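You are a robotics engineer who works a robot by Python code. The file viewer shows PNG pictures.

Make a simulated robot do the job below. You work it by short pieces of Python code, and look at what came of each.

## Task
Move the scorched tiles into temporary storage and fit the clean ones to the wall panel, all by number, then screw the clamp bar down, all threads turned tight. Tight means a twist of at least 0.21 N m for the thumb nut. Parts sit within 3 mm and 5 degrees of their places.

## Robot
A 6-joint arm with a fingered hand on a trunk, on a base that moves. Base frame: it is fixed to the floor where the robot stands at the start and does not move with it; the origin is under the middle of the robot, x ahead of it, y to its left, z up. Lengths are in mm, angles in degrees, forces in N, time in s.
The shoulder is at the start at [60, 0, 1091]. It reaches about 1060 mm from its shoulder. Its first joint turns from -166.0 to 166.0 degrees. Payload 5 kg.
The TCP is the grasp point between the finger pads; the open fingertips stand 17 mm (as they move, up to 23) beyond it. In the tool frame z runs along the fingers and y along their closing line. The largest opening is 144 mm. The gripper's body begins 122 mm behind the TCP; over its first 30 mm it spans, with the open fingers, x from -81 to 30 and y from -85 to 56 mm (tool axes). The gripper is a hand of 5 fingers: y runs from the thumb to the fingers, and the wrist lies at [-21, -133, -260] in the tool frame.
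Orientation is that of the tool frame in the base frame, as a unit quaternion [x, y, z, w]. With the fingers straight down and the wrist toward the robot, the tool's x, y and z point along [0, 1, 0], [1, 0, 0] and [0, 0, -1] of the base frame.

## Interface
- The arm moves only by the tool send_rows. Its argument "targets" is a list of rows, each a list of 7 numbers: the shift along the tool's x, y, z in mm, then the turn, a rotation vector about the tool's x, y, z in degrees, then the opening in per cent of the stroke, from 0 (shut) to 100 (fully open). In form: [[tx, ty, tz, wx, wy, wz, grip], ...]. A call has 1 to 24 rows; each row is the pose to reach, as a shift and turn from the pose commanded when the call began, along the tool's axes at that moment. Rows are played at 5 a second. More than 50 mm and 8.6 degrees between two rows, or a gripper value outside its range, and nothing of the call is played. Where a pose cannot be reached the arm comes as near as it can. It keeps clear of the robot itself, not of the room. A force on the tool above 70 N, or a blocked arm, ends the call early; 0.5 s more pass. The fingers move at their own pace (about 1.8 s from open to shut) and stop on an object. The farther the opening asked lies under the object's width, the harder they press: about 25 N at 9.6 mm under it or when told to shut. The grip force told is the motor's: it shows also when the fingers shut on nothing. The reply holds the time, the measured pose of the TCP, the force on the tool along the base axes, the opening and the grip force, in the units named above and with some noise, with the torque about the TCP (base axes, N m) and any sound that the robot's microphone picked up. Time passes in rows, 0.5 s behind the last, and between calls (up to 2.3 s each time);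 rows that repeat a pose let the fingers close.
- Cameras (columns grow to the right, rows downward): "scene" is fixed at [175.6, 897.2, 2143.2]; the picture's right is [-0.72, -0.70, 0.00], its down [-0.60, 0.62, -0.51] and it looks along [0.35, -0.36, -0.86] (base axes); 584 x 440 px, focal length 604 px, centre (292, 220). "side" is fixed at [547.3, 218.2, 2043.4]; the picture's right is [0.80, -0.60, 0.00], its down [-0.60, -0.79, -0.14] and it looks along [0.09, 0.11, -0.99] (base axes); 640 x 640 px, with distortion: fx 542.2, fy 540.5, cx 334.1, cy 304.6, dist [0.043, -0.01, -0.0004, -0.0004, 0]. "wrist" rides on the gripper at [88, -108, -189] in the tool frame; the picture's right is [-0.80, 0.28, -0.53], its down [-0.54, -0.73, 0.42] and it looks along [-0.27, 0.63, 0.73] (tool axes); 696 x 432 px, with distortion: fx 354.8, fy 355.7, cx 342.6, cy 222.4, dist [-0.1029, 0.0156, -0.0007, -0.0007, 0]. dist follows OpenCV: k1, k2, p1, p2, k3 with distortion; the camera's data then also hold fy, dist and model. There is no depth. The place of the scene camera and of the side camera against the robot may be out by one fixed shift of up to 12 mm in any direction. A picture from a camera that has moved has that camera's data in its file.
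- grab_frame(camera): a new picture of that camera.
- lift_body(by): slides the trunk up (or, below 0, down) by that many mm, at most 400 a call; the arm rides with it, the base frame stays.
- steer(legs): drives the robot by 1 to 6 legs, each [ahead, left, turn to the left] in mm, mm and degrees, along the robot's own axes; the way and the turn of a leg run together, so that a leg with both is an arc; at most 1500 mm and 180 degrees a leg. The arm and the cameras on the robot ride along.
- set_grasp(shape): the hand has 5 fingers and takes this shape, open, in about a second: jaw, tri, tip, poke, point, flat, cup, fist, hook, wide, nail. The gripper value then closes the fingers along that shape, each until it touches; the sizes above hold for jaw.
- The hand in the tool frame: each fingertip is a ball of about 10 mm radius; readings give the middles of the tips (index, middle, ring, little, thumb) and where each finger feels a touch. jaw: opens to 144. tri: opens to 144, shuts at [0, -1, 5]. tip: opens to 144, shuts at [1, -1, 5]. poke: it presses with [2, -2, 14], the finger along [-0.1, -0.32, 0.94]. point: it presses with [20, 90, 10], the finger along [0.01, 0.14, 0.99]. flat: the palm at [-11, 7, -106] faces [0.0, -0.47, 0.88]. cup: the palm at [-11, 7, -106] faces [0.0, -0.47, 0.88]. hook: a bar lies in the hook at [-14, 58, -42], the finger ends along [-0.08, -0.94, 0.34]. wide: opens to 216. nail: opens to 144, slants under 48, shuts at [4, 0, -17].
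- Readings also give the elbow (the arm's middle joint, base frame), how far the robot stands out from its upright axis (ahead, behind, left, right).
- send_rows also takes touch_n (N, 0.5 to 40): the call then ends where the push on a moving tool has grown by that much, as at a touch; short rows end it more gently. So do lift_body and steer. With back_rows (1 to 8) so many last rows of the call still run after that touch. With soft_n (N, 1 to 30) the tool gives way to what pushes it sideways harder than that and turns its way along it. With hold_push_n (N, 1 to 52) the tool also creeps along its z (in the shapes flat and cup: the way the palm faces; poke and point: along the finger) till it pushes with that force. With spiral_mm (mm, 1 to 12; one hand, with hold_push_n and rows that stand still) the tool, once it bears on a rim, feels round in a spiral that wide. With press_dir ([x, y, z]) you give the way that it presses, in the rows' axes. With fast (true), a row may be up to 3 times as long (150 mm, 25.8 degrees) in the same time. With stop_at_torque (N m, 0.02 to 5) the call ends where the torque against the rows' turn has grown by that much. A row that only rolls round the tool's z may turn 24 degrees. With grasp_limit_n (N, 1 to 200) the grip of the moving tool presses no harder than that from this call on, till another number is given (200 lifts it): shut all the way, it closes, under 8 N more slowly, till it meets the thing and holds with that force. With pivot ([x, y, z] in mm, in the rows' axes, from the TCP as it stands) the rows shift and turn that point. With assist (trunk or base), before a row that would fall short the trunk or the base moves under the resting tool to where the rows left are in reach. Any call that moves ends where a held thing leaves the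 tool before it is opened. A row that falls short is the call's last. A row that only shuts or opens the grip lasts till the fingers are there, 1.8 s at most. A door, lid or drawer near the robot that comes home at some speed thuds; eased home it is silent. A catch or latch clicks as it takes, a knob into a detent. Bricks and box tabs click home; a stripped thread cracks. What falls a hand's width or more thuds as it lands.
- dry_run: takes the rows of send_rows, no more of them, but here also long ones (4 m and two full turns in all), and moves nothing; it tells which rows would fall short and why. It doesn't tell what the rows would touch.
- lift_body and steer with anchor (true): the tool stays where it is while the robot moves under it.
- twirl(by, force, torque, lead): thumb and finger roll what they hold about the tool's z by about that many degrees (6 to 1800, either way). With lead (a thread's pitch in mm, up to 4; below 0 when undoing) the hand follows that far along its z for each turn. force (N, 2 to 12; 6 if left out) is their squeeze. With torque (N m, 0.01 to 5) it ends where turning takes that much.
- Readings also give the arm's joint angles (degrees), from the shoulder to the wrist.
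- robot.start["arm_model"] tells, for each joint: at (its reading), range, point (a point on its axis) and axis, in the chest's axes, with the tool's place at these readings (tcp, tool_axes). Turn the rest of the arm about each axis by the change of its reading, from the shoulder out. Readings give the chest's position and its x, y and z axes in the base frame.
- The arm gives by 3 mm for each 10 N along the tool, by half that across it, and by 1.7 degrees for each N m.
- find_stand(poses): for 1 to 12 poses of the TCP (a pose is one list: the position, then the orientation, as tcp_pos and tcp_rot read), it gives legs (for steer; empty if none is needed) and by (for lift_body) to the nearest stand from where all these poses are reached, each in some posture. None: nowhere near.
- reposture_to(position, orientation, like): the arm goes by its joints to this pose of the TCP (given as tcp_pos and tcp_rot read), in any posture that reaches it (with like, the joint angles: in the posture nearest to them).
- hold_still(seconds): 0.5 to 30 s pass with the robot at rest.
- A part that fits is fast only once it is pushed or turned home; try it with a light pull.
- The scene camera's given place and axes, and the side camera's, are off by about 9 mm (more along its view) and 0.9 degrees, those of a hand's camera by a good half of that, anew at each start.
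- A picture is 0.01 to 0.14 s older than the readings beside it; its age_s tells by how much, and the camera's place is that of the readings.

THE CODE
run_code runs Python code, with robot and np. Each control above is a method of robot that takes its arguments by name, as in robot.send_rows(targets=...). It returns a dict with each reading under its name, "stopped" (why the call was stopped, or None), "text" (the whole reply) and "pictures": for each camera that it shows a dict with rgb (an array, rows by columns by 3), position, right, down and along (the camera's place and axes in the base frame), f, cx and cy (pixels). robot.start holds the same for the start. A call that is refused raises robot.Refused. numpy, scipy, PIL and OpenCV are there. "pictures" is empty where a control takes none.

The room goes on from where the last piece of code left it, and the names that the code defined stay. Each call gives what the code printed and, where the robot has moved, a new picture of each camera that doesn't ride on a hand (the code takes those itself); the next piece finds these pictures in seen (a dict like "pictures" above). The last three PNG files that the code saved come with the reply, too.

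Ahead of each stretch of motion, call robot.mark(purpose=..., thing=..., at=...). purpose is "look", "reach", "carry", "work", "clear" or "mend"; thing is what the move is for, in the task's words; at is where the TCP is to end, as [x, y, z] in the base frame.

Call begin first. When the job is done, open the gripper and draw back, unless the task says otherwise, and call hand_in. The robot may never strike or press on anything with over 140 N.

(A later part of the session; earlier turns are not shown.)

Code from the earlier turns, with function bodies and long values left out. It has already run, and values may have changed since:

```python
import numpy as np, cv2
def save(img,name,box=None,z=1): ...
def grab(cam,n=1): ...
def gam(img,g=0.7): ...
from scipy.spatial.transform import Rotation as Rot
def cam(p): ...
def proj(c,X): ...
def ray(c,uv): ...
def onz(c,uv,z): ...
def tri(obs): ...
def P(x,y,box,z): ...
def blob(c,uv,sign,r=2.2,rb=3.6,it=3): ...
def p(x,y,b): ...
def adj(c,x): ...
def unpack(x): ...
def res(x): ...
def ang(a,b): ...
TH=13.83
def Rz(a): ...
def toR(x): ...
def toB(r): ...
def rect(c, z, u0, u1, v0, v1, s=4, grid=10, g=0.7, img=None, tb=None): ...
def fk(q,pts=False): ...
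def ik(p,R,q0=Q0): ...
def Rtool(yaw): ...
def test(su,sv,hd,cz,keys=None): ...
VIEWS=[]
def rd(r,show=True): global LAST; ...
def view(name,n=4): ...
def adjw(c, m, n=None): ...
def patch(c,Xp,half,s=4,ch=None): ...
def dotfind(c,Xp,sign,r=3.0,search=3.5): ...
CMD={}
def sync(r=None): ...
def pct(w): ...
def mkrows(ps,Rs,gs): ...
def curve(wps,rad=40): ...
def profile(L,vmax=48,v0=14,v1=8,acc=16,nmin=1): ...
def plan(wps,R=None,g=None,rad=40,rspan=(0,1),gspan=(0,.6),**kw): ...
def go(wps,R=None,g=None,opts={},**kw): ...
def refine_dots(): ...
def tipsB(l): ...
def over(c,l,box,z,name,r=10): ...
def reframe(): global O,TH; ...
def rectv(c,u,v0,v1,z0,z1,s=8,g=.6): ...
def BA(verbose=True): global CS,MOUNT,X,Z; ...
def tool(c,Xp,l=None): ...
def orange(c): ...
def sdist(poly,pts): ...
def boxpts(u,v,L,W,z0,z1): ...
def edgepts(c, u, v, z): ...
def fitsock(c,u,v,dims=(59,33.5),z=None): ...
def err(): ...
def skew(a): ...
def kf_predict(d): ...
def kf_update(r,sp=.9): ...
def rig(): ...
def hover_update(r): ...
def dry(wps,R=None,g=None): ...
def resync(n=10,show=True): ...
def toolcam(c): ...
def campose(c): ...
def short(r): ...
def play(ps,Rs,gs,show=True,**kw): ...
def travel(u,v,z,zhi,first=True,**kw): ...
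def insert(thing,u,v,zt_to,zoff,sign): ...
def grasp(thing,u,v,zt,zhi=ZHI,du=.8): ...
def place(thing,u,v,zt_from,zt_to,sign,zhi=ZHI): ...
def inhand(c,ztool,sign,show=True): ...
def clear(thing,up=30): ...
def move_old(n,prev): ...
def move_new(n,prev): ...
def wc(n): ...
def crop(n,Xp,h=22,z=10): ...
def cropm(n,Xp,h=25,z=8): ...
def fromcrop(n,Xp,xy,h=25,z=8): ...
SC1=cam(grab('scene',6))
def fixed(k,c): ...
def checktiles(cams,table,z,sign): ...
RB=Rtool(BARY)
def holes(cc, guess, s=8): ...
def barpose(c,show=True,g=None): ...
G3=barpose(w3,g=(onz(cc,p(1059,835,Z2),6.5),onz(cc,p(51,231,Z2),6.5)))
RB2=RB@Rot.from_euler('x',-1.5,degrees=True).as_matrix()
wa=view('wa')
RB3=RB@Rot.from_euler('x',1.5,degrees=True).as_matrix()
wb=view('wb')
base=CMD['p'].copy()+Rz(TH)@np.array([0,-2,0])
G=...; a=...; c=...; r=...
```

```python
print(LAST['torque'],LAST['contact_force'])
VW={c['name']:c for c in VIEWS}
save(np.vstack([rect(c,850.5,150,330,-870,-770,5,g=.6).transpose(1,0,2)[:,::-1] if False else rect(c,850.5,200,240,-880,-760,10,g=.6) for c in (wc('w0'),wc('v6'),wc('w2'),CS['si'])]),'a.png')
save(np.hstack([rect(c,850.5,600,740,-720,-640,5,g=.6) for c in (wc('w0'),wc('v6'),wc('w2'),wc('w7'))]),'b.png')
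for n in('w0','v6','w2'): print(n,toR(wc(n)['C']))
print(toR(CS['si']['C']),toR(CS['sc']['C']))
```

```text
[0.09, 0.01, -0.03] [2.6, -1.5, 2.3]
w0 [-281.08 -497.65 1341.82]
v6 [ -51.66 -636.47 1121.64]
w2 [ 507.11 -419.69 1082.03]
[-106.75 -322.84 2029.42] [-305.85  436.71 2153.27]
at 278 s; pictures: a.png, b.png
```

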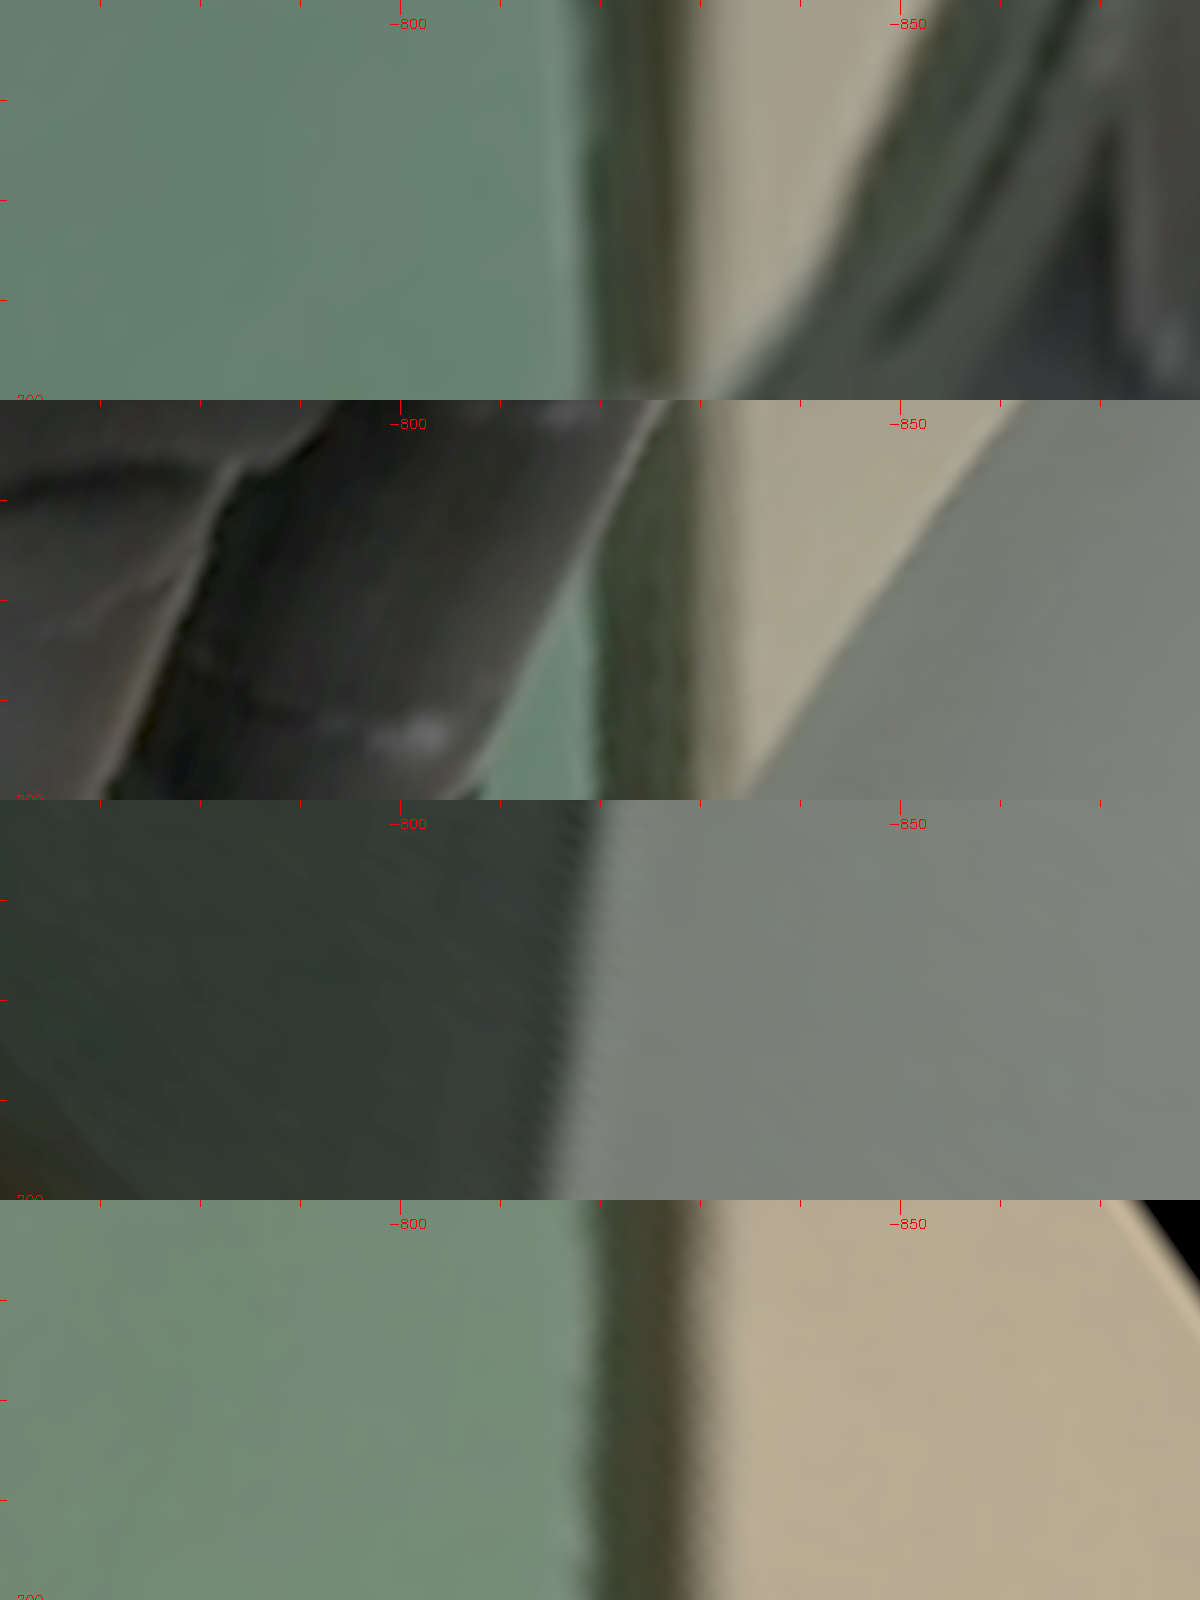

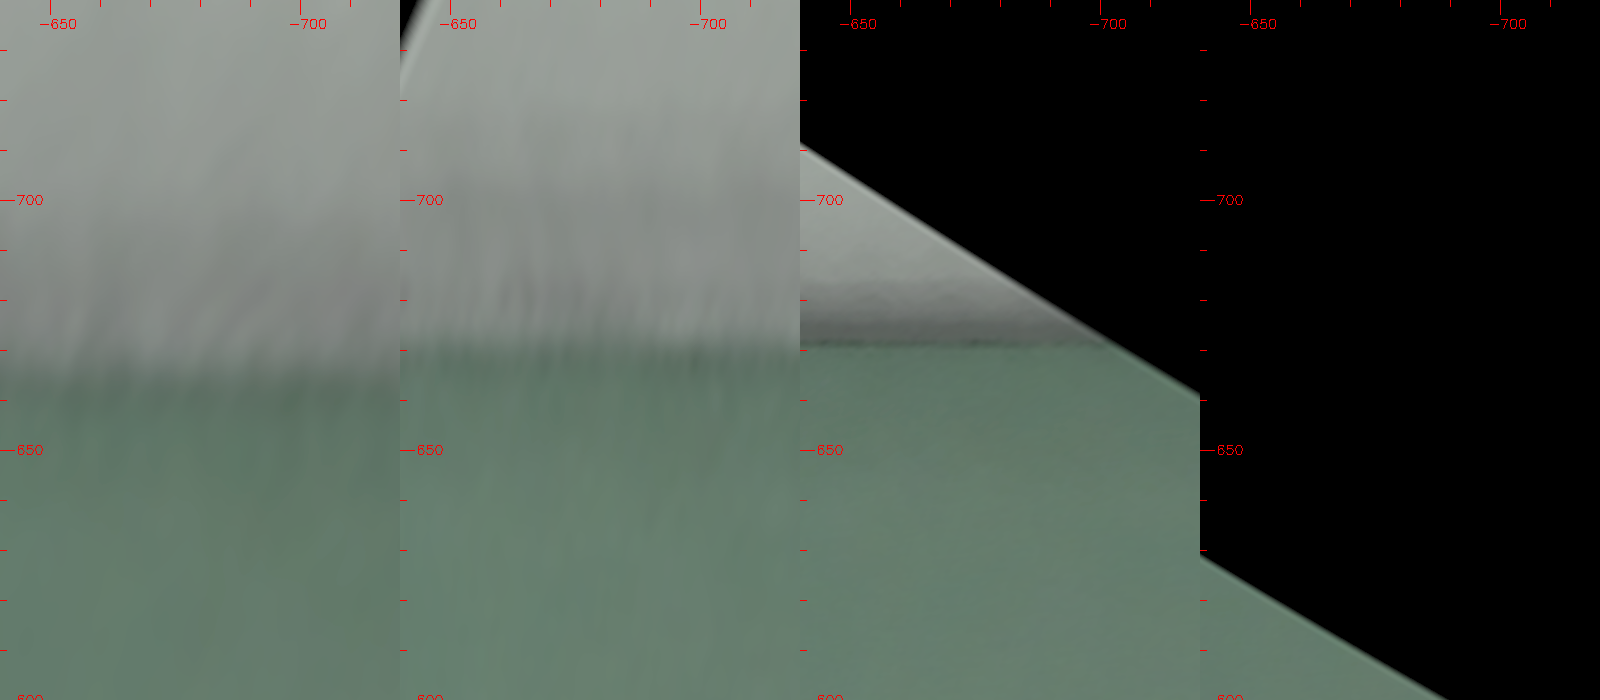

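```python
save(np.vstack([rect(c,850.5,-100,700,-1200,-450,1.1,grid=20,g=.6) for c in (wc('w2'),fixed('sc',SC1))]),'a.png')
d=dry([toB([365,-860,867]),toB([365,-860,900]),toB([340,-800,975])],R=RB); print(d['text'])
```

```text
every row is in reach
fingertips at the last pose, as now bent (base frame): [[1108.0, -167.0, 969.0], [1085.0, -172.0, 970.0], [1054.0, -142.0, 1067.0], [1038.0, -146.0, 1074.0], [1085.0, -113.0, 971.0]]
at 278 s; pictures: scene, side, a.png
```

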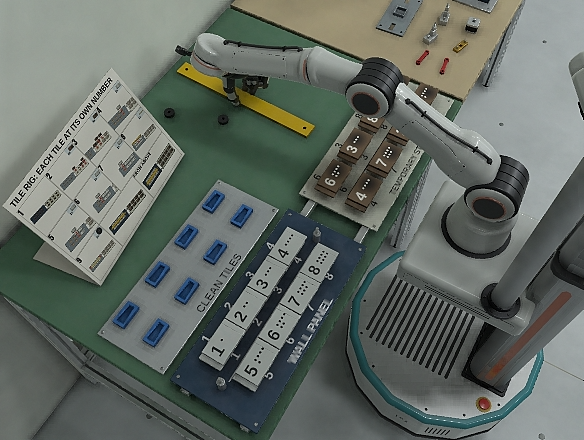

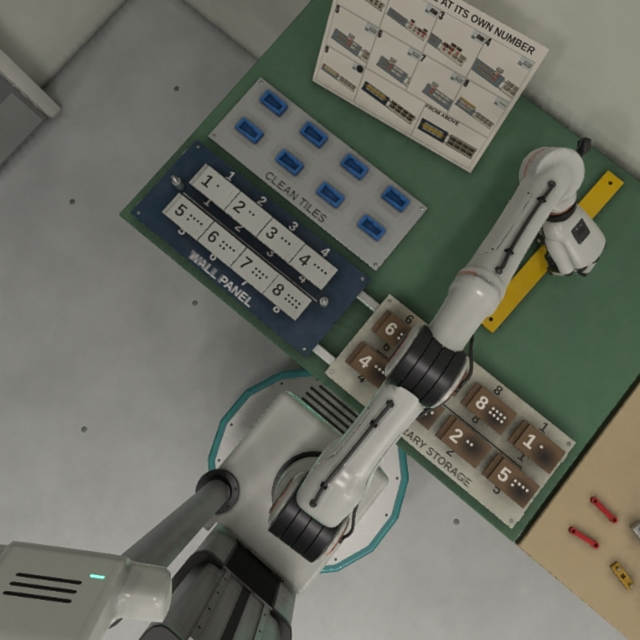

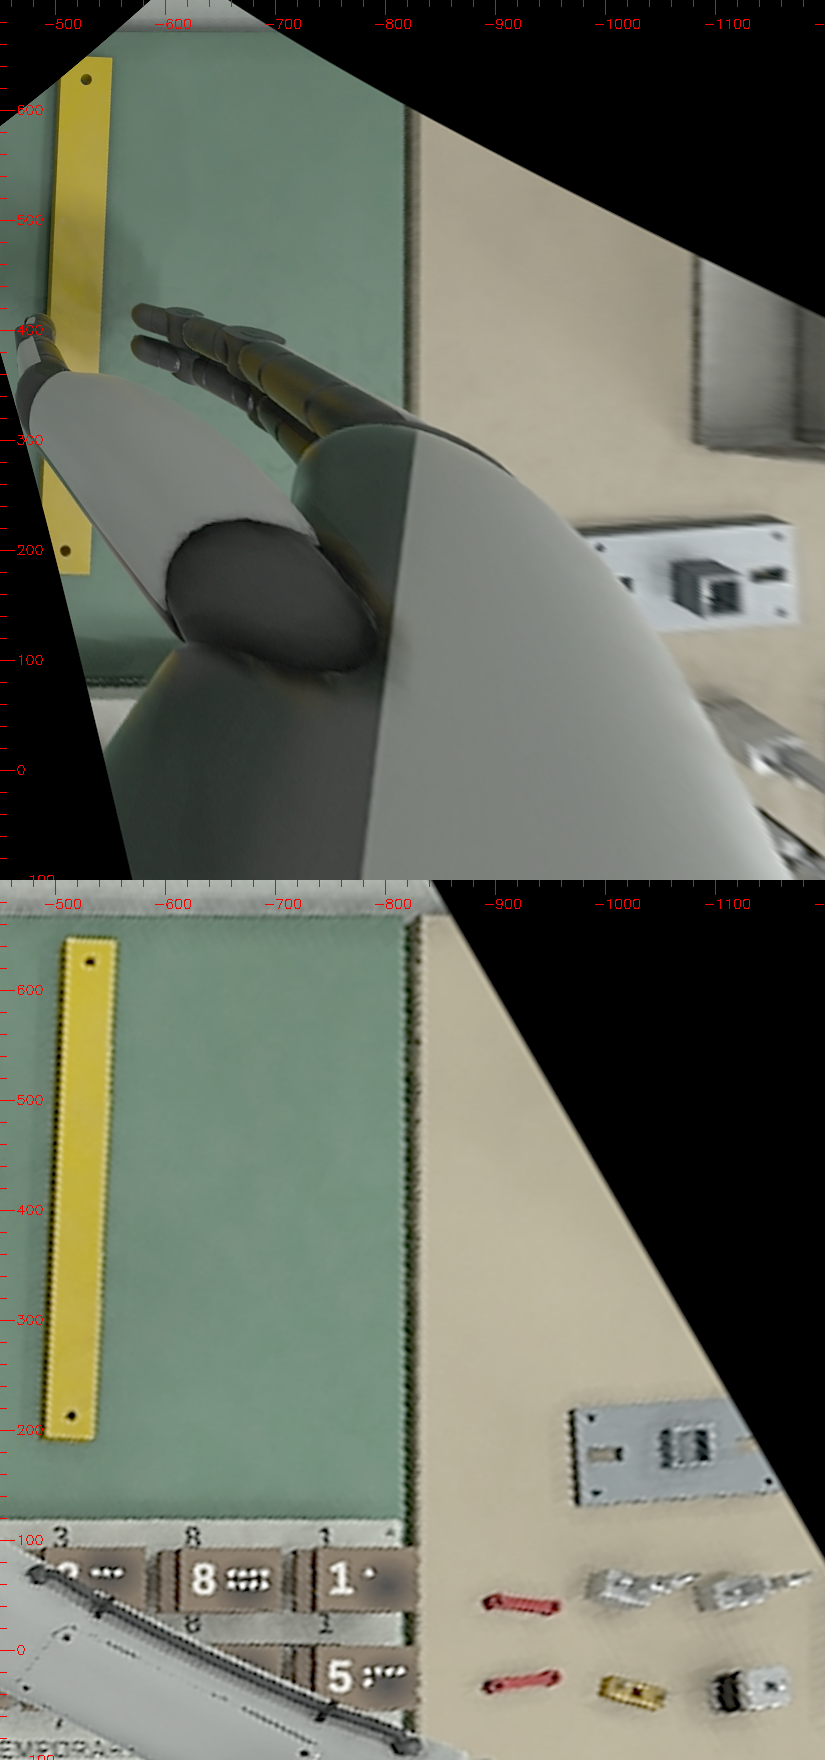

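```python
robot.mark(purpose='mend',thing='clamp bar',at=toB([368,-861,863]).tolist())
RB4=RB@Rot.from_euler('x',-2.3,degrees=True).as_matrix()
a=rig(); b=np.array([370,-775,a[2]]); f=profile(np.linalg.norm(b-a),vmax=20,v0=3,v1=5,acc=5); print(len(f))
ps=[toB(a)]+[toB(a+(b-a)*t) for t in f]
r=play(ps,[RB4]*len(ps),[0]*len(ps),hold_push_n=4,grasp_limit_n=8); print(r['text'])
wd=view('wd'); save(gam(wd['img']),'a.png',None,2); G=barpose(wd,g=G)
```

```text
17
t 281.9 stop None rig [ 368.66 -774.66  869.2 ] rot [ -1.84  -1.6  -92.79] F [1.06 3.03 3.3 ] M [ 0.03 -0.03 -0.03] w 39.0 gf 4.7
   cmd [ 369.82 -774.81  868.28] rot [ -2.02  -1.74 -92.42] was off [-0.18  0.19  1.78] meas-cmd [-1.16  0.14  0.92] rms 0.42 70
clock: 281.9
tcp_pos: [1113.0, -111.5, 869.2]
tcp_rot: [0.995, 0.097, 0.001, 0.019]
contact_force: [0.3, 3.2, 3.3]
torque: [0.04, -0.02, -0.03]
grip_width: 39.0
grip_force: 4.7
shape: tri
fingertips: [[12.4, 25.0, 4.3], [-11.9, 26.8, 4.3], [-35.6, -8.0, -87.9], [-52.5, -10.2, -95.8], [0.4, -33.1, 3.8]]
touch: [[12.6, 19.2, 10.5], [-12.4, 19.5, 10.0], -, -, [0.2, -25.3, 9.7]]
joint angles: [15.9, 50.4, 0.0, 60.3, -64.2, 77.9, 71.6]
elbow: [664.4, 39.5, 1233.8]
joints allow a turn about the tool's z of: [20.0, -60.0]
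trunk travel left (down, up): [-448.0, 142.0]
robot x, y, heading: [312.2, 31.0, 13.9]
stands out: [856.0, 319.0, 319.0, 414.0]
chest position: [312.6, 33.6, 1038.3]
chest axes: [[0.9703, 0.2418, -0.0015], [-0.2418, 0.9703, 0.0], [0.0015, 0.0003, 1.0]]
   holes in tool [-206.45   -0.56    8.82] [203.44 -10.03   8.82] yaw -1.32 d 10.2 10.0
at 282 s; pictures: scene, side, a.png
```

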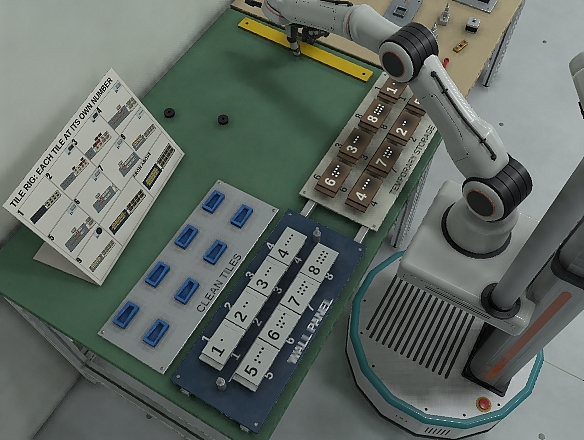

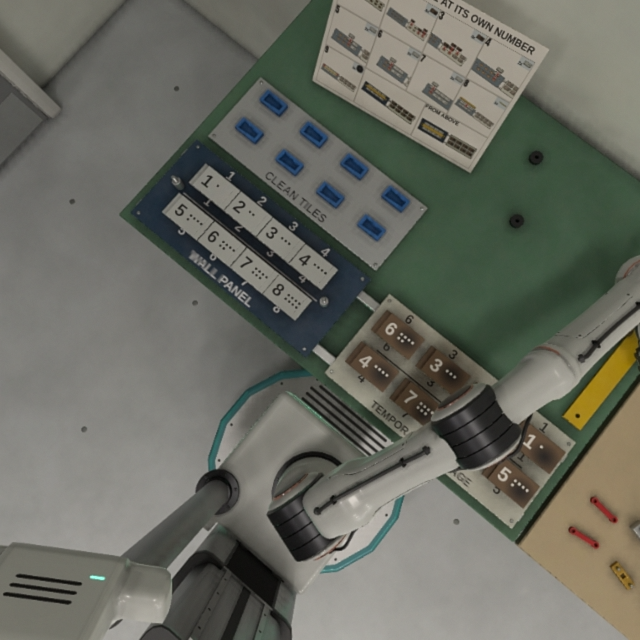

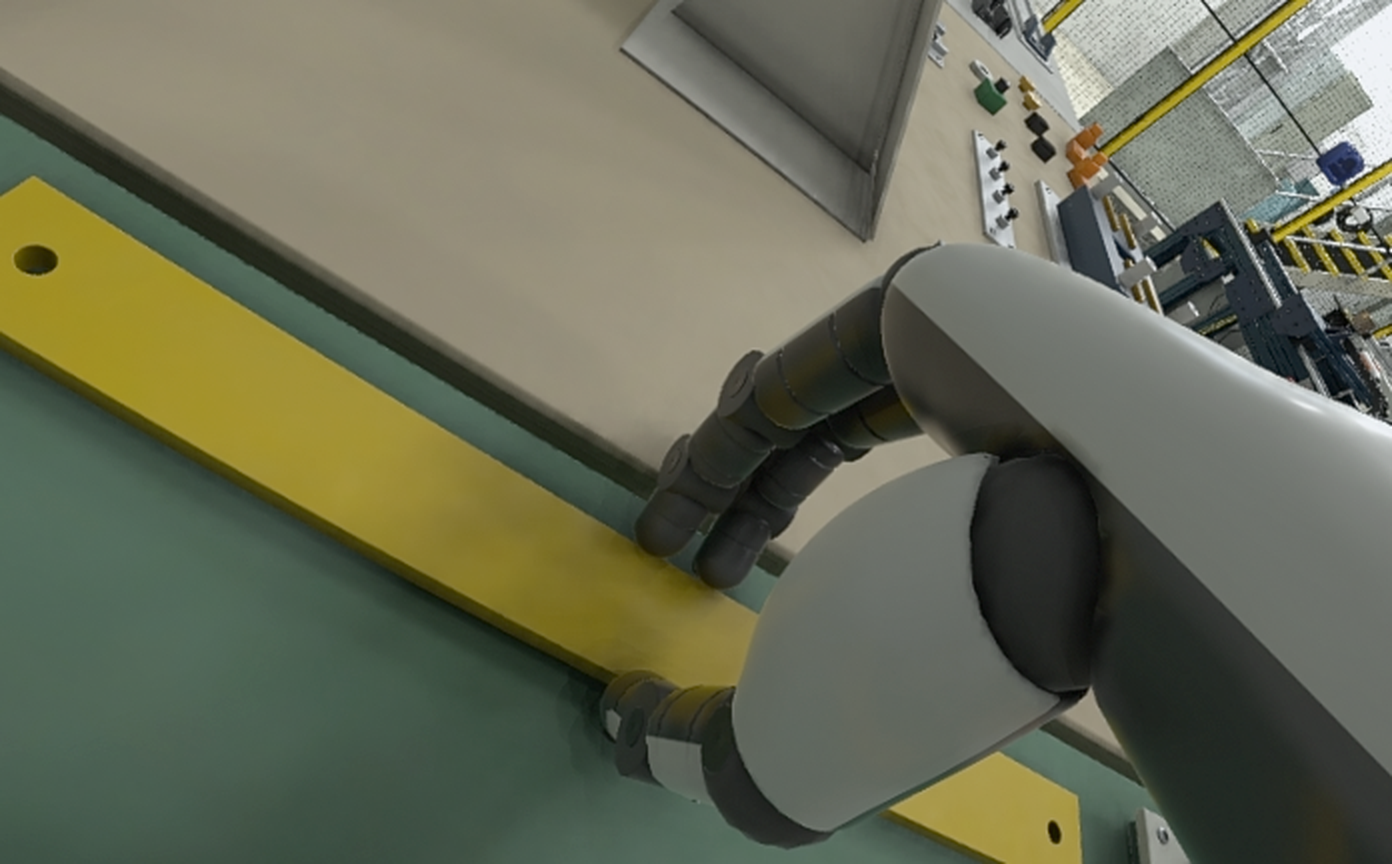

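```python
def gapedges(c,u0,u1):
    cc=adjw(c,MOUNT); vs=np.arange(-805,-845,-.25); us=np.linspace(u0,u1,30)
    V,U=np.meshgrid(vs,us); m=(proj(cc,toB(np.stack([U,V,np.full_like(U,851.2)],-1)))-.5).astype(np.float32)
    g=cv2.remap(c['img'].astype(np.float32),m[...,0],m[...,1],cv2.INTER_LINEAR).mean(0)
    return np.c_[vs,g][::4]
print(gapedges(wd,420,520).round(0).T); print(toR(campose(wd)[0]))
a=rig(); b=np.array([368,-850,a[2]]); n=15
ps=[toB(a+(b-a)*(i+1)/n) for i in range(n)]
r=play(ps,[RB4]*n,[0]*n,touch_n=7); print(r['text'])
we=view('we'); save(gam(we['img']),'a.png',None,2); G=barpose(we,g=G); print(gapedges(we,440,520).round(0).T); print(toR(campose(we)[0]))
```

```text
[[-805. -806. -807. -808. -809. -810. -811. -812. -813. -814. -815. -816. -817. -818. -819. -820. -821. -822. -823. -824. -825. -826. -827. -828. -829. -830.
  -831. -832. -833. -834. -835. -836. -837. -838. -839. -840. -841. -842. -843. -844.]
 [  46.   47.   47.   48.   49.   49.   49.   50.   51.   45.   20.   13.   15.   15.   15.   16.   16.   17.   18.   26.   42.   53.   58.   64.   80.  103.
   114.  116.  116.  116.  117.  117.  116.  117.  116.  116.  116.  116.  116.  116.]
 [  64.   66.   67.   68.   69.   70.   70.   70.   71.   61.   29.   17.   18.   18.   17.   19.   19.   19.   20.   27.   42.   52.   56.   61.   76.   97.
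   107.  108.  109.  109.  109.  109.  109.  109.  109.  109.  109.  109.  109.  109.]
 [  52.   53.   54.   55.   56.   56.   56.   56.   57.   49.   20.   10.   11.   10.   10.   11.   11.   12.   12.   18.   32.   40.   43.   46.   59.   78.
    87.   87.   88.   88.   88.   88.   88.   88.   88.   88.   88.   88.   88.   88.]]
[ 368.64 -774.14  869.07]
t 285.4 stop None rig [ 367.34 -849.75  871.2 ] rot [ -1.84  -1.6  -92.68] F [1.11 4.05 5.1 ] M [ 0.11 -0.03  0.  ] w 37.7 gf 5.0
      meas-cmd [-0.66  0.25  2.92]
clock: 285.4
tcp_pos: [1129.8, -184.7, 871.2]
tcp_rot: [0.995, 0.098, 0.001, 0.019]
contact_force: [0.1, 4.2, 5.1]
torque: [0.11, 0.0, 0.0]
grip_width: 37.7
grip_force: 5.0
shape: tri
fingertips: [[12.0, 23.8, 5.0], [-12.9, 25.5, 3.5], [-35.6, -8.0, -87.9], [-52.5, -10.2, -95.8], [-0.3, -30.8, 3.9]]
touch: [[11.9, 19.1, 12.1], [-12.8, 19.3, 12.0], -, -, [-0.4, -24.8, 10.0]]
joint angles: [21.8, 55.4, 0.0, 51.1, -62.7, 77.0, 64.3]
elbow: [679.5, 3.4, 1206.2]
joints allow a turn about the tool's z of: [20.0, -50.0]
trunk travel left (down, up): [-448.0, 142.0]
robot x, y, heading: [312.2, 31.0, 13.9]
stands out: [854.0, 319.0, 319.0, 489.0]
chest position: [312.4, 33.8, 1038.0]
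chest axes: [[0.9703, 0.2418, -0.0014], [-0.2418, 0.9703, 0.0002], [0.0014, 0.0001, 1.0]]
   holes in tool [-206.59   -1.53   10.54] [203.35  -8.65  10.54] yaw -1.0 d 10.2 10.0
[[-805. -806. -807. -808. -809. -810. -811. -812. -813. -814. -815. -816. -817. -818. -819. -820. -821. -822. -823. -824. -825. -826. -827. -828. -829. -830.
  -831. -832. -833. -834. -835. -836. -837. -838. -839. -840. -841. -842. -843. -844.]
 [  46.   46.   46.   46.   46.   46.   46.   45.   44.   32.   22.   48.   52.   25.   14.   15.   18.   18.   19.   19.   23.   27.   44.   51.   61.   88.
   117.  124.  125.  125.  126.  127.  127.  127.  128.  128.  128.  129.  129.  129.]
 [  66.   66.   65.   65.   65.   65.   65.   64.   63.   47.   32.   55.   57.   29.   19.   20.   22.   22.   22.   22.   25.   27.   43.   49.   56.   77.
   100.  106.  106.  107.  107.  108.  108.  108.  109.  109.  109.  110.  110.  110.]
 [  53.   53.   52.   52.   52.   52.   52.   51.   50.   36.   24.   51.   54.   25.   11.   12.   14.   14.   14.   14.   14.    9.   17.   16.   13.   18.
    25.   24.   23.   24.   24.   24.   24.   24.   23.   23.   24.   24.   24.   24.]]
[ 367.04 -849.49  870.99]
at 285 s; pictures: scene, side, a.png
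```

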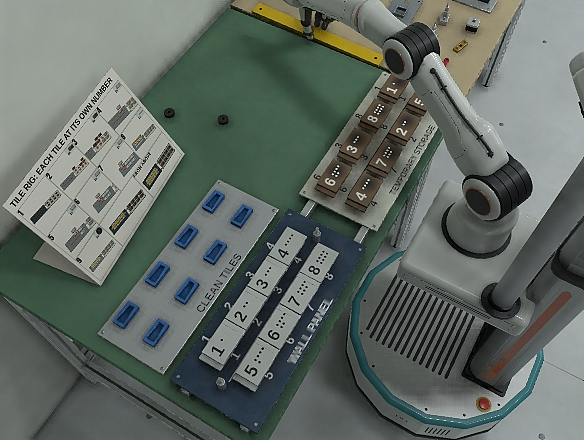

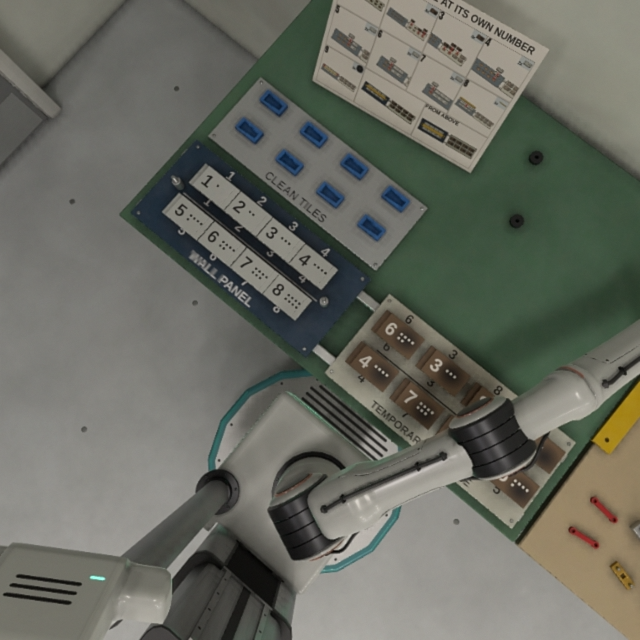

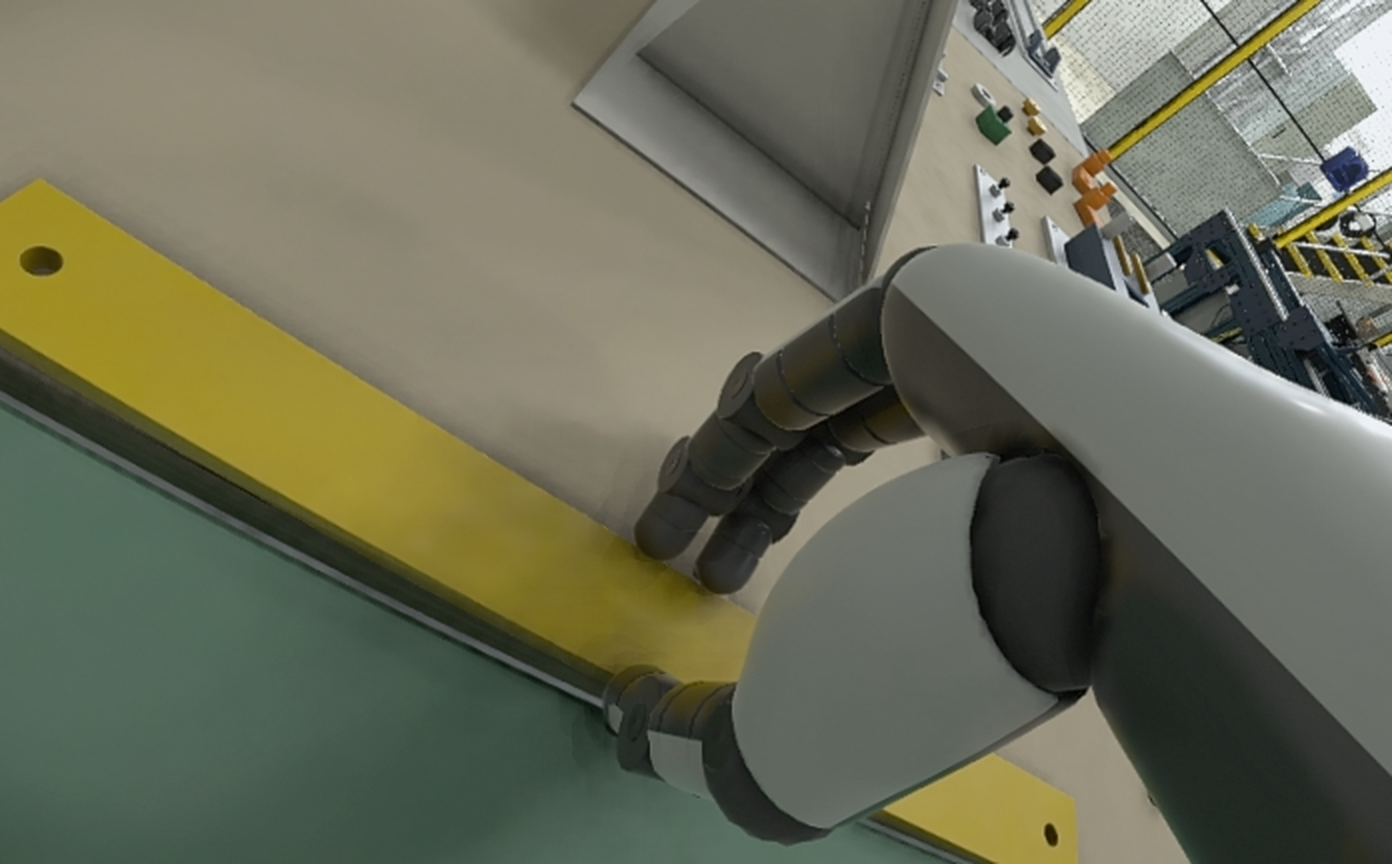

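```python
RB5=RB@Rot.from_euler('x',-3.0,degrees=True).as_matrix()
a=rig(); b=np.array([368,-860.5,a[2]])
ps=[toB(a+(b-a)*t) for t in(.35,.7,1,1,1)]
r=play(ps,[RB4]*3+[RB5]*2,[0]*3+[pct(46.5)]*2,touch_n=8); print(r['fingertips'],r.get('touch'))
a=CMD['p'].copy()
r=play([a]*7,[RB5]*7,[pct(46.5)]*7,hold_push_n=7); print(r['text'])
wf=view('wf'); save(gam(wf['img'],.55),'b.png',(270,190,430,400),6); G=barpose(wf,g=G)
```

```text
t 287.5 stop None rig [ 370.14 -861.27  869.1 ] rot [ -2.54  -2.15 -92.67] F [-0.7   0.48  1.  ] M [ 0.01 -0.01  0.  ] w 48.1 gf 0.0
      meas-cmd [ 2.14 -0.77  0.82]
[[12.9, 28.9, 4.6], [-12.2, 30.9, 4.3], [-35.6, -8.0, -87.9], [-52.5, -10.2, -95.8], [0.0, -35.0, 3.2]] None
t 289.1 stop None rig [ 368.98 -861.81  864.3 ] rot [ -2.23  -2.56 -92.78] F [ 0.49 -1.36  6.3 ] M [ 0.04 -0.07 -0.01] w 47.1 gf 0.0
   cmd [ 367.65 -860.56  860.24] rot [ -2.47  -2.3  -92.42] was off [-0.35 -0.06 -8.04] meas-cmd [ 1.33 -1.24  4.06] rms 0.49 65
clock: 289.1
tcp_pos: [1134.3, -196.0, 864.3]
tcp_rot: [0.995, 0.097, 0.005, 0.026]
contact_force: [0.8, -1.2, 6.3]
mean force: [0.37, 0.07, 4.32]
torque: [0.06, -0.06, -0.01]
grip_width: 47.1
grip_force: 0.0
shape: tri
fingertips: [[12.9, 28.9, 4.6], [-12.2, 30.9, 4.3], [-35.6, -8.0, -87.9], [-52.5, -10.2, -95.8], [0.0, -35.0, 3.2]]
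touch: [[17.0, 28.3, 16.4], -, -, -, [3.3, -36.0, 9.9]]
joint angles: [22.3, 56.4, 0.0, 50.6, -63.3, 75.9, 65.3]
elbow: [681.8, 0.5, 1203.3]
joints allow a turn about the tool's z of: [10.0, -50.0]
trunk travel left (down, up): [-448.0, 142.0]
robot x, y, heading: [312.2, 31.0, 13.9]
stands out: [854.0, 319.0, 319.0, 503.0]
chest position: [312.4, 33.5, 1038.0]
chest axes: [[0.9704, 0.2417, -0.0013], [-0.2417, 0.9704, 0.0004], [0.0014, -0.0001, 1.0]]
   holes in tool [-209.09   -4.33    3.66] [200.91  -6.35   3.66] yaw -0.28 d 10.2 9.9
at 289 s; pictures: scene, side, b.png
```

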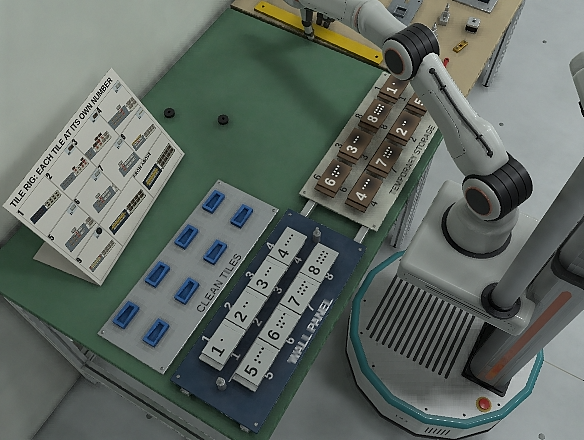

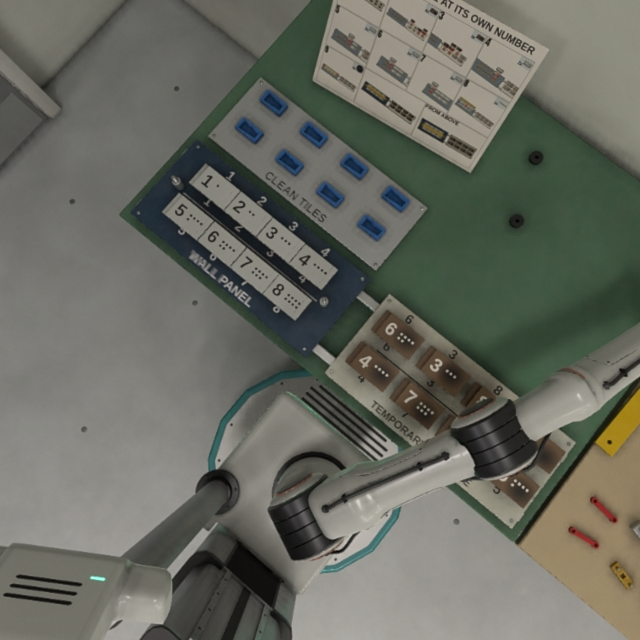

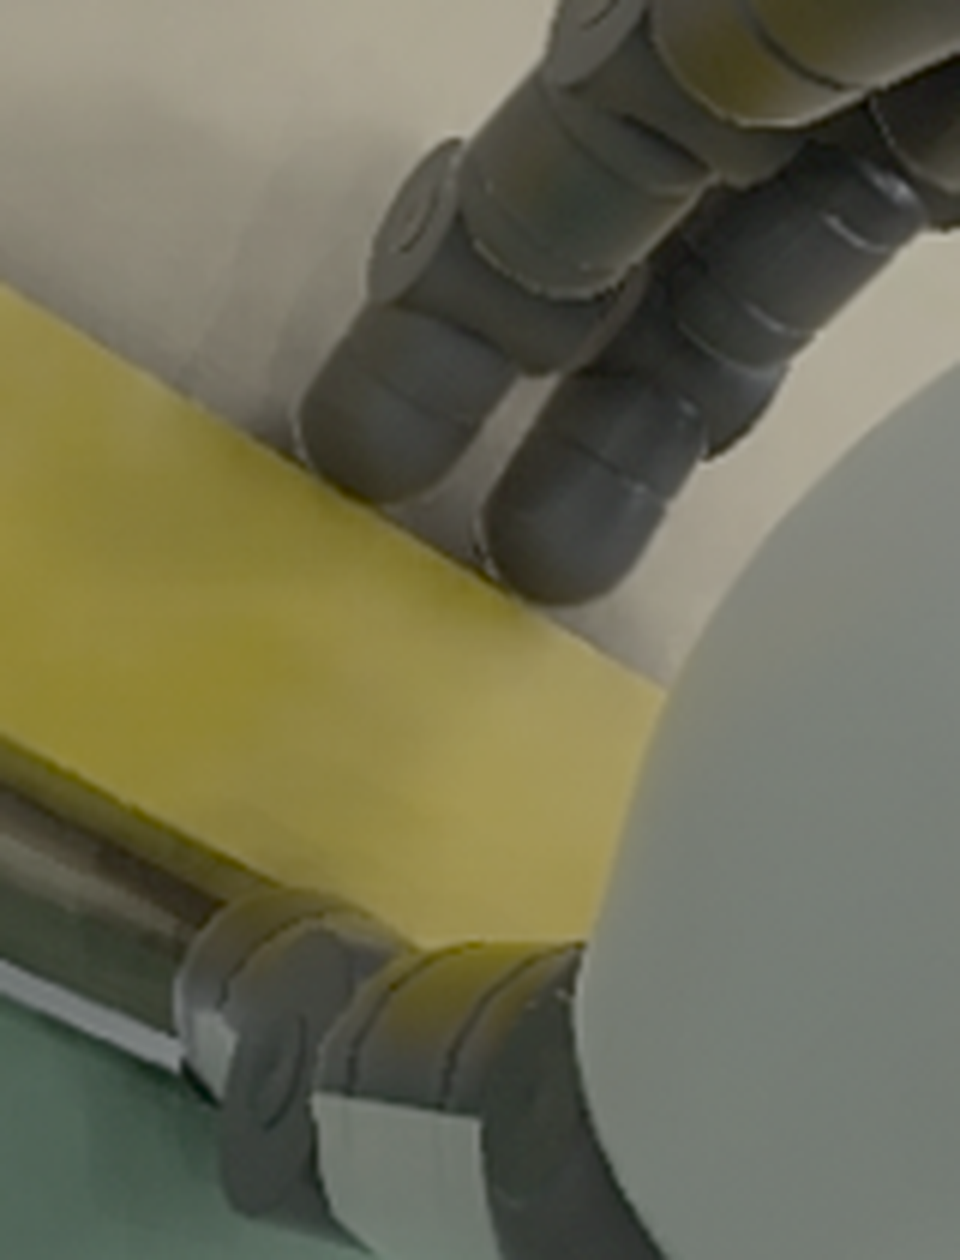

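```python
a=CMD['p'].copy()
r=play([a]*4,[RB5]*4,[0]*4,grasp_limit_n=200); print(r['fingertips'],r.get('touch'))
base=CMD['p'].copy(); w_start=r['grip_width']
robot.mark(purpose='carry',thing='clamp bar',at=toB([5,0,925]).tolist())
for z in(864.5,868,872):
    a=base.copy(); a[2]=z
    r=play([a]*3,[RB5]*3,[0]*3,show=False)
    c=view('x',1); VIEWS.pop()
    print(z,'z',r['tcp_pos'][2],'F',r.get('mean force'),r['torque'],'w',r['grip_width'],r['grip_force'],[r['fingertips'][i] for i in(0,1,4)],r.get('touch'),r['stopped'])
    Gp=G; G=barpose(c,g=G)
    if r['stopped'] or G[0][2]-Gp[0][2]>2: break
save(gam(c['img'],.55),'b.png',(270,190,430,400),6); save(gam(c['img']),'a.png',None,2)
```

```text
t 290.4 stop None rig [ 367.94 -861.44  866.2 ] rot [ -2.53  -2.79 -92.66] F [-0.53 -0.49  8.9 ] M [-0.18 -0.09  0.  ] w 37.4 gf 25.4
      meas-cmd [ 0.28 -0.88  5.96]
[[12.5, 26.1, 5.9], [-12.1, 25.7, 4.5], [-35.7, -10.1, -84.4], [-50.3, -10.3, -94.2], [0.3, -32.8, 3.9]] [[12.9, 20.8, 10.3], [-13.3, 18.4, 6.9], None, None, [0.2, -26.6, 5.2]]
864.5 z 866.3 F [1.96, -1.34, 2.15] [-0.09, -0.08, -0.01] w 37.4 25.0 [[13.3, 25.8, 6.0], [-12.1, 25.7, 4.5], [0.3, -32.8, 3.9]] [[12.9, 19.2, 8.3], [-11.8, 19.4, 7.6], None, None, [0.5, -24.6, 5.3]] None
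   holes in tool [-208.36   -5.14    4.56] [201.63  -6.32   4.56] yaw -0.16 d 10.2 9.9
868 z 872.8 F [-0.47, 0.94, -0.44] [-0.16, -0.03, -0.03] w 34.5 25.2 [[13.0, 20.6, 5.1], [-12.5, 24.0, 4.7], [0.2, -30.8, 3.7]] [[16.0, 20.1, 15.5], [-8.8, 21.3, 15.2], None, None, [0.7, -22.6, 4.9]] None
   holes in tool [-208.7    -2.97    7.71] [201.3   -3.17   7.71] yaw -0.03 d 9.8 9.3
at 292 s; pictures: scene, side, b.png, a.png
```

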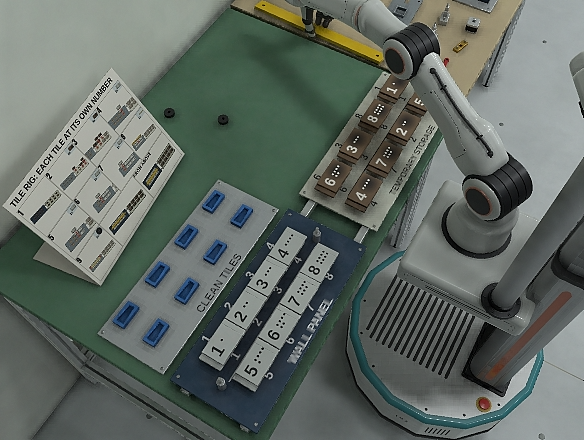

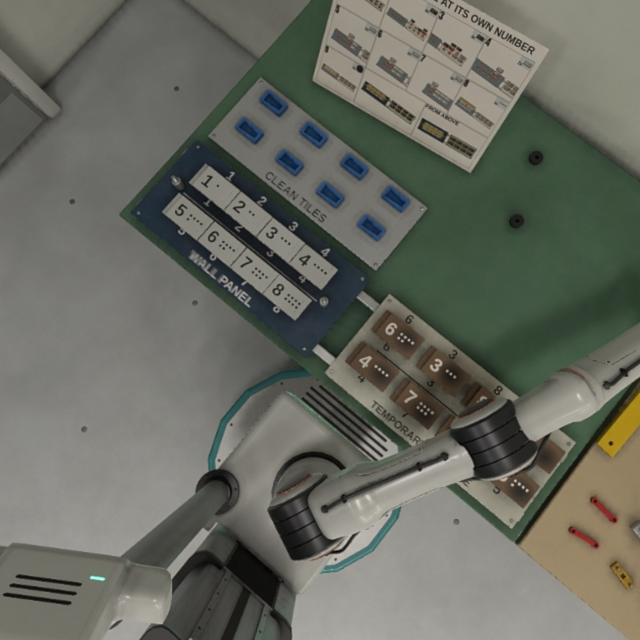

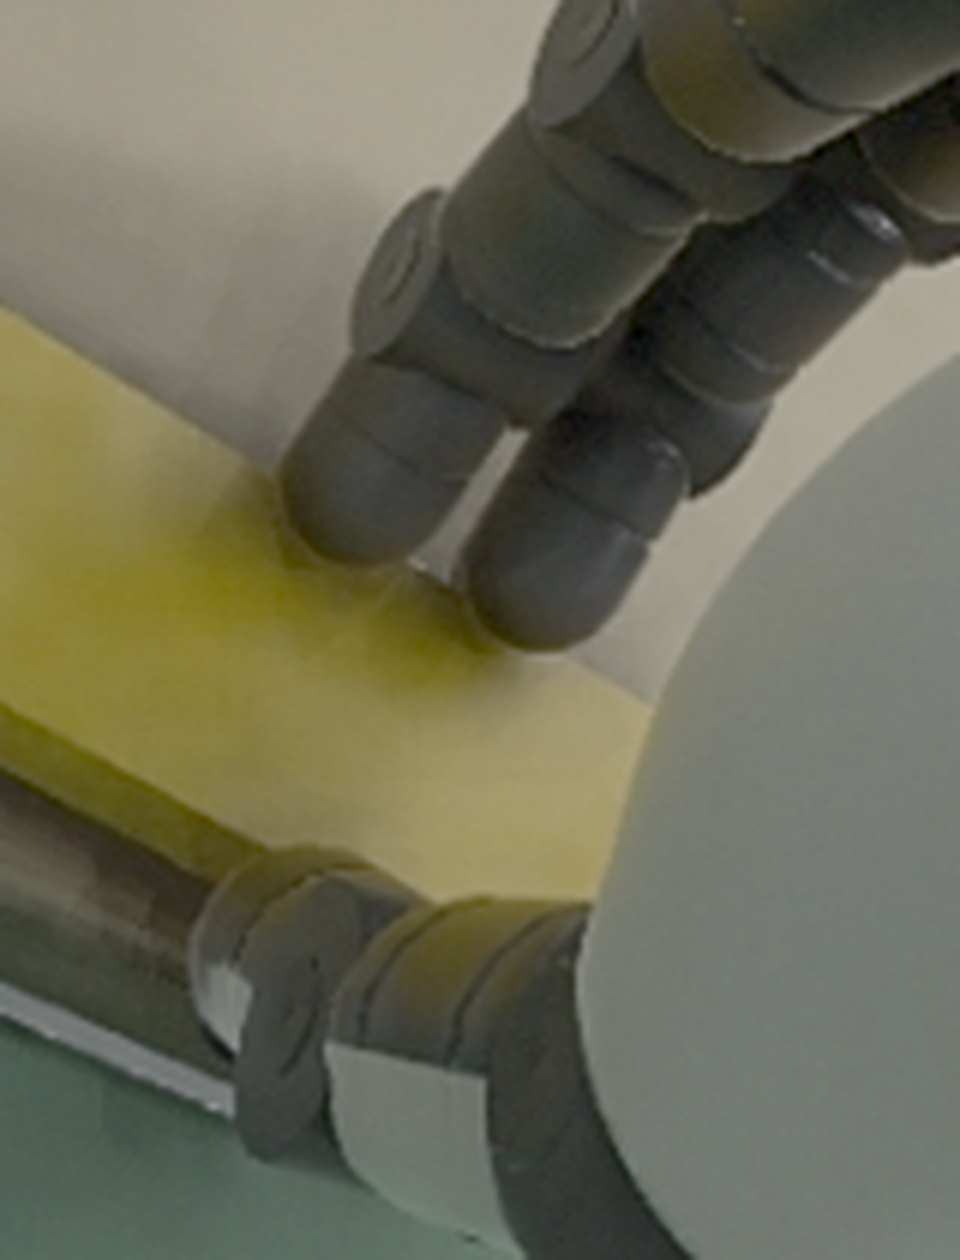

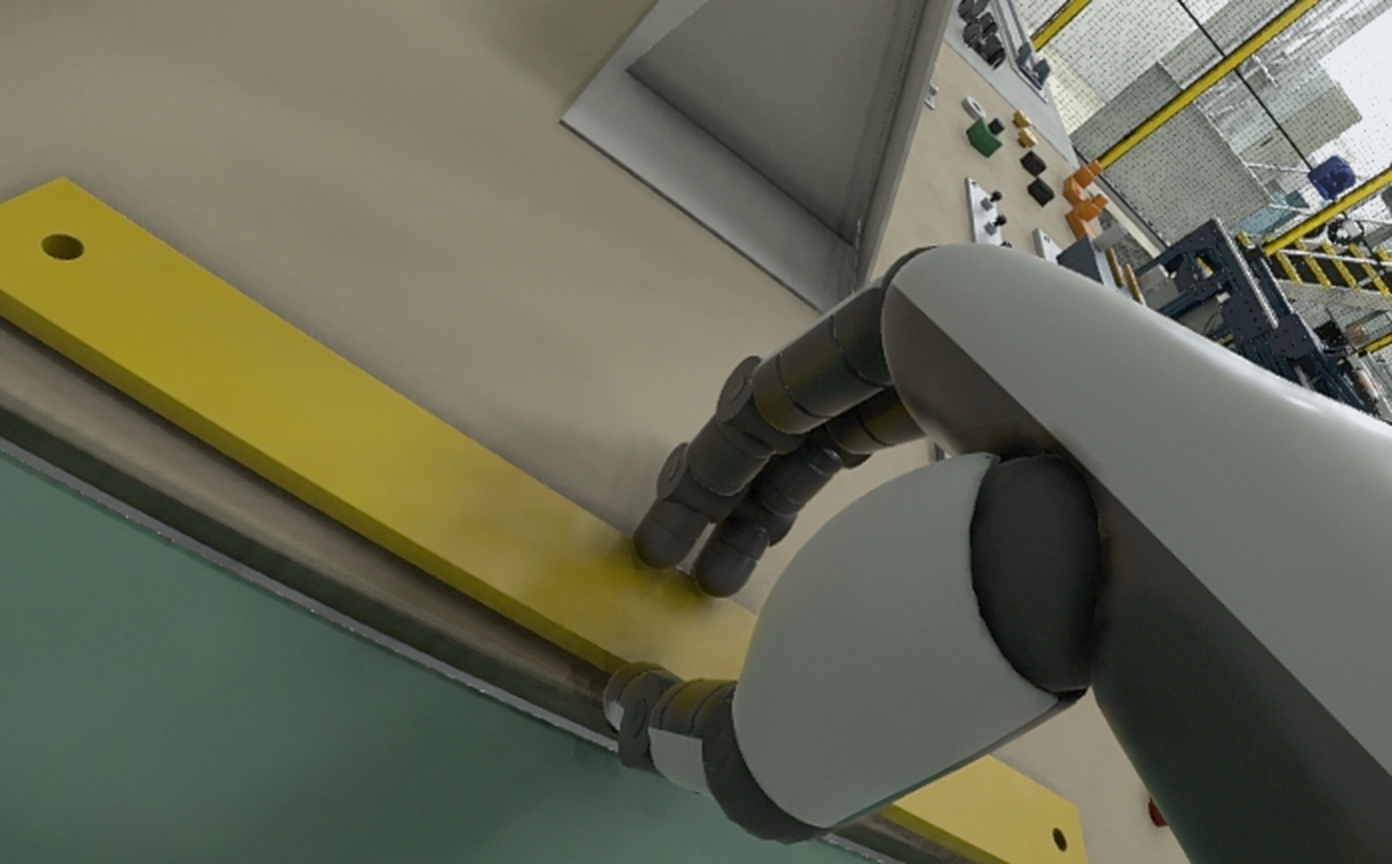

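```python
resync(14)
base=CMD['p'].copy()
for dz in(4,9):
    a=base+[0,0,dz]
    r=play([a]*3,[RB5]*3,[0]*3,show=False)
    c=view('x',1); VIEWS.pop()
    print(dz,'z',r['tcp_pos'][2],'F',r.get('mean force'),r['torque'],'w',r['grip_width'],r['grip_force'],[r['fingertips'][i] for i in(0,1,4)],r.get('touch'),r['stopped'])
    Gp=G; G=barpose(c,g=G)
    if r['stopped'] or G[0][2]-Gp[0][2]>1.5: break
save(gam(c['img'],.55),'b.png',(270,190,430,400),6); save(gam(c['img']),'a.png',None,2)
```

```text
cmd [ 367.62 -861.16  868.18] rot [ -2.3   -2.37 -92.45] was off [-0.04 -0.6   0.18] meas-cmd [1.   0.37 4.62] rms 0.48 60
4 z 873.6 F [-0.66, 1.77, 2.5] [-0.13, -0.03, -0.06] w 30.6 25.0 [[11.5, 21.3, 5.3], [-12.0, 24.3, 6.8], [0.2, -30.8, 3.7]] [[14.7, 20.2, 16.3], [-6.9, 20.2, 15.6], None, None, [-0.1, -21.9, 5.2]] None
   holes in tool [-208.29   -2.14    8.59] [201.71  -2.7    8.59] yaw -0.08 d 9.5 9.3
9 z 875.5 F [-0.06, 0.19, -4.84] [-0.02, 0.03, 0.01] w 30.2 24.8 [[11.5, 21.3, 5.3], [-12.5, 24.8, 5.1], [-0.3, -28.4, 4.3]] [[16.3, 21.6, 16.8], [-6.9, 21.5, 17.3], None, None, [-1.4, -21.5, 6.8]] None
   holes in tool [-207.27    3.82    9.61] [202.62  -5.87   9.61] yaw -1.35 d 9.4 9.4
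at 294 s; pictures: scene, side, b.png, a.png
```

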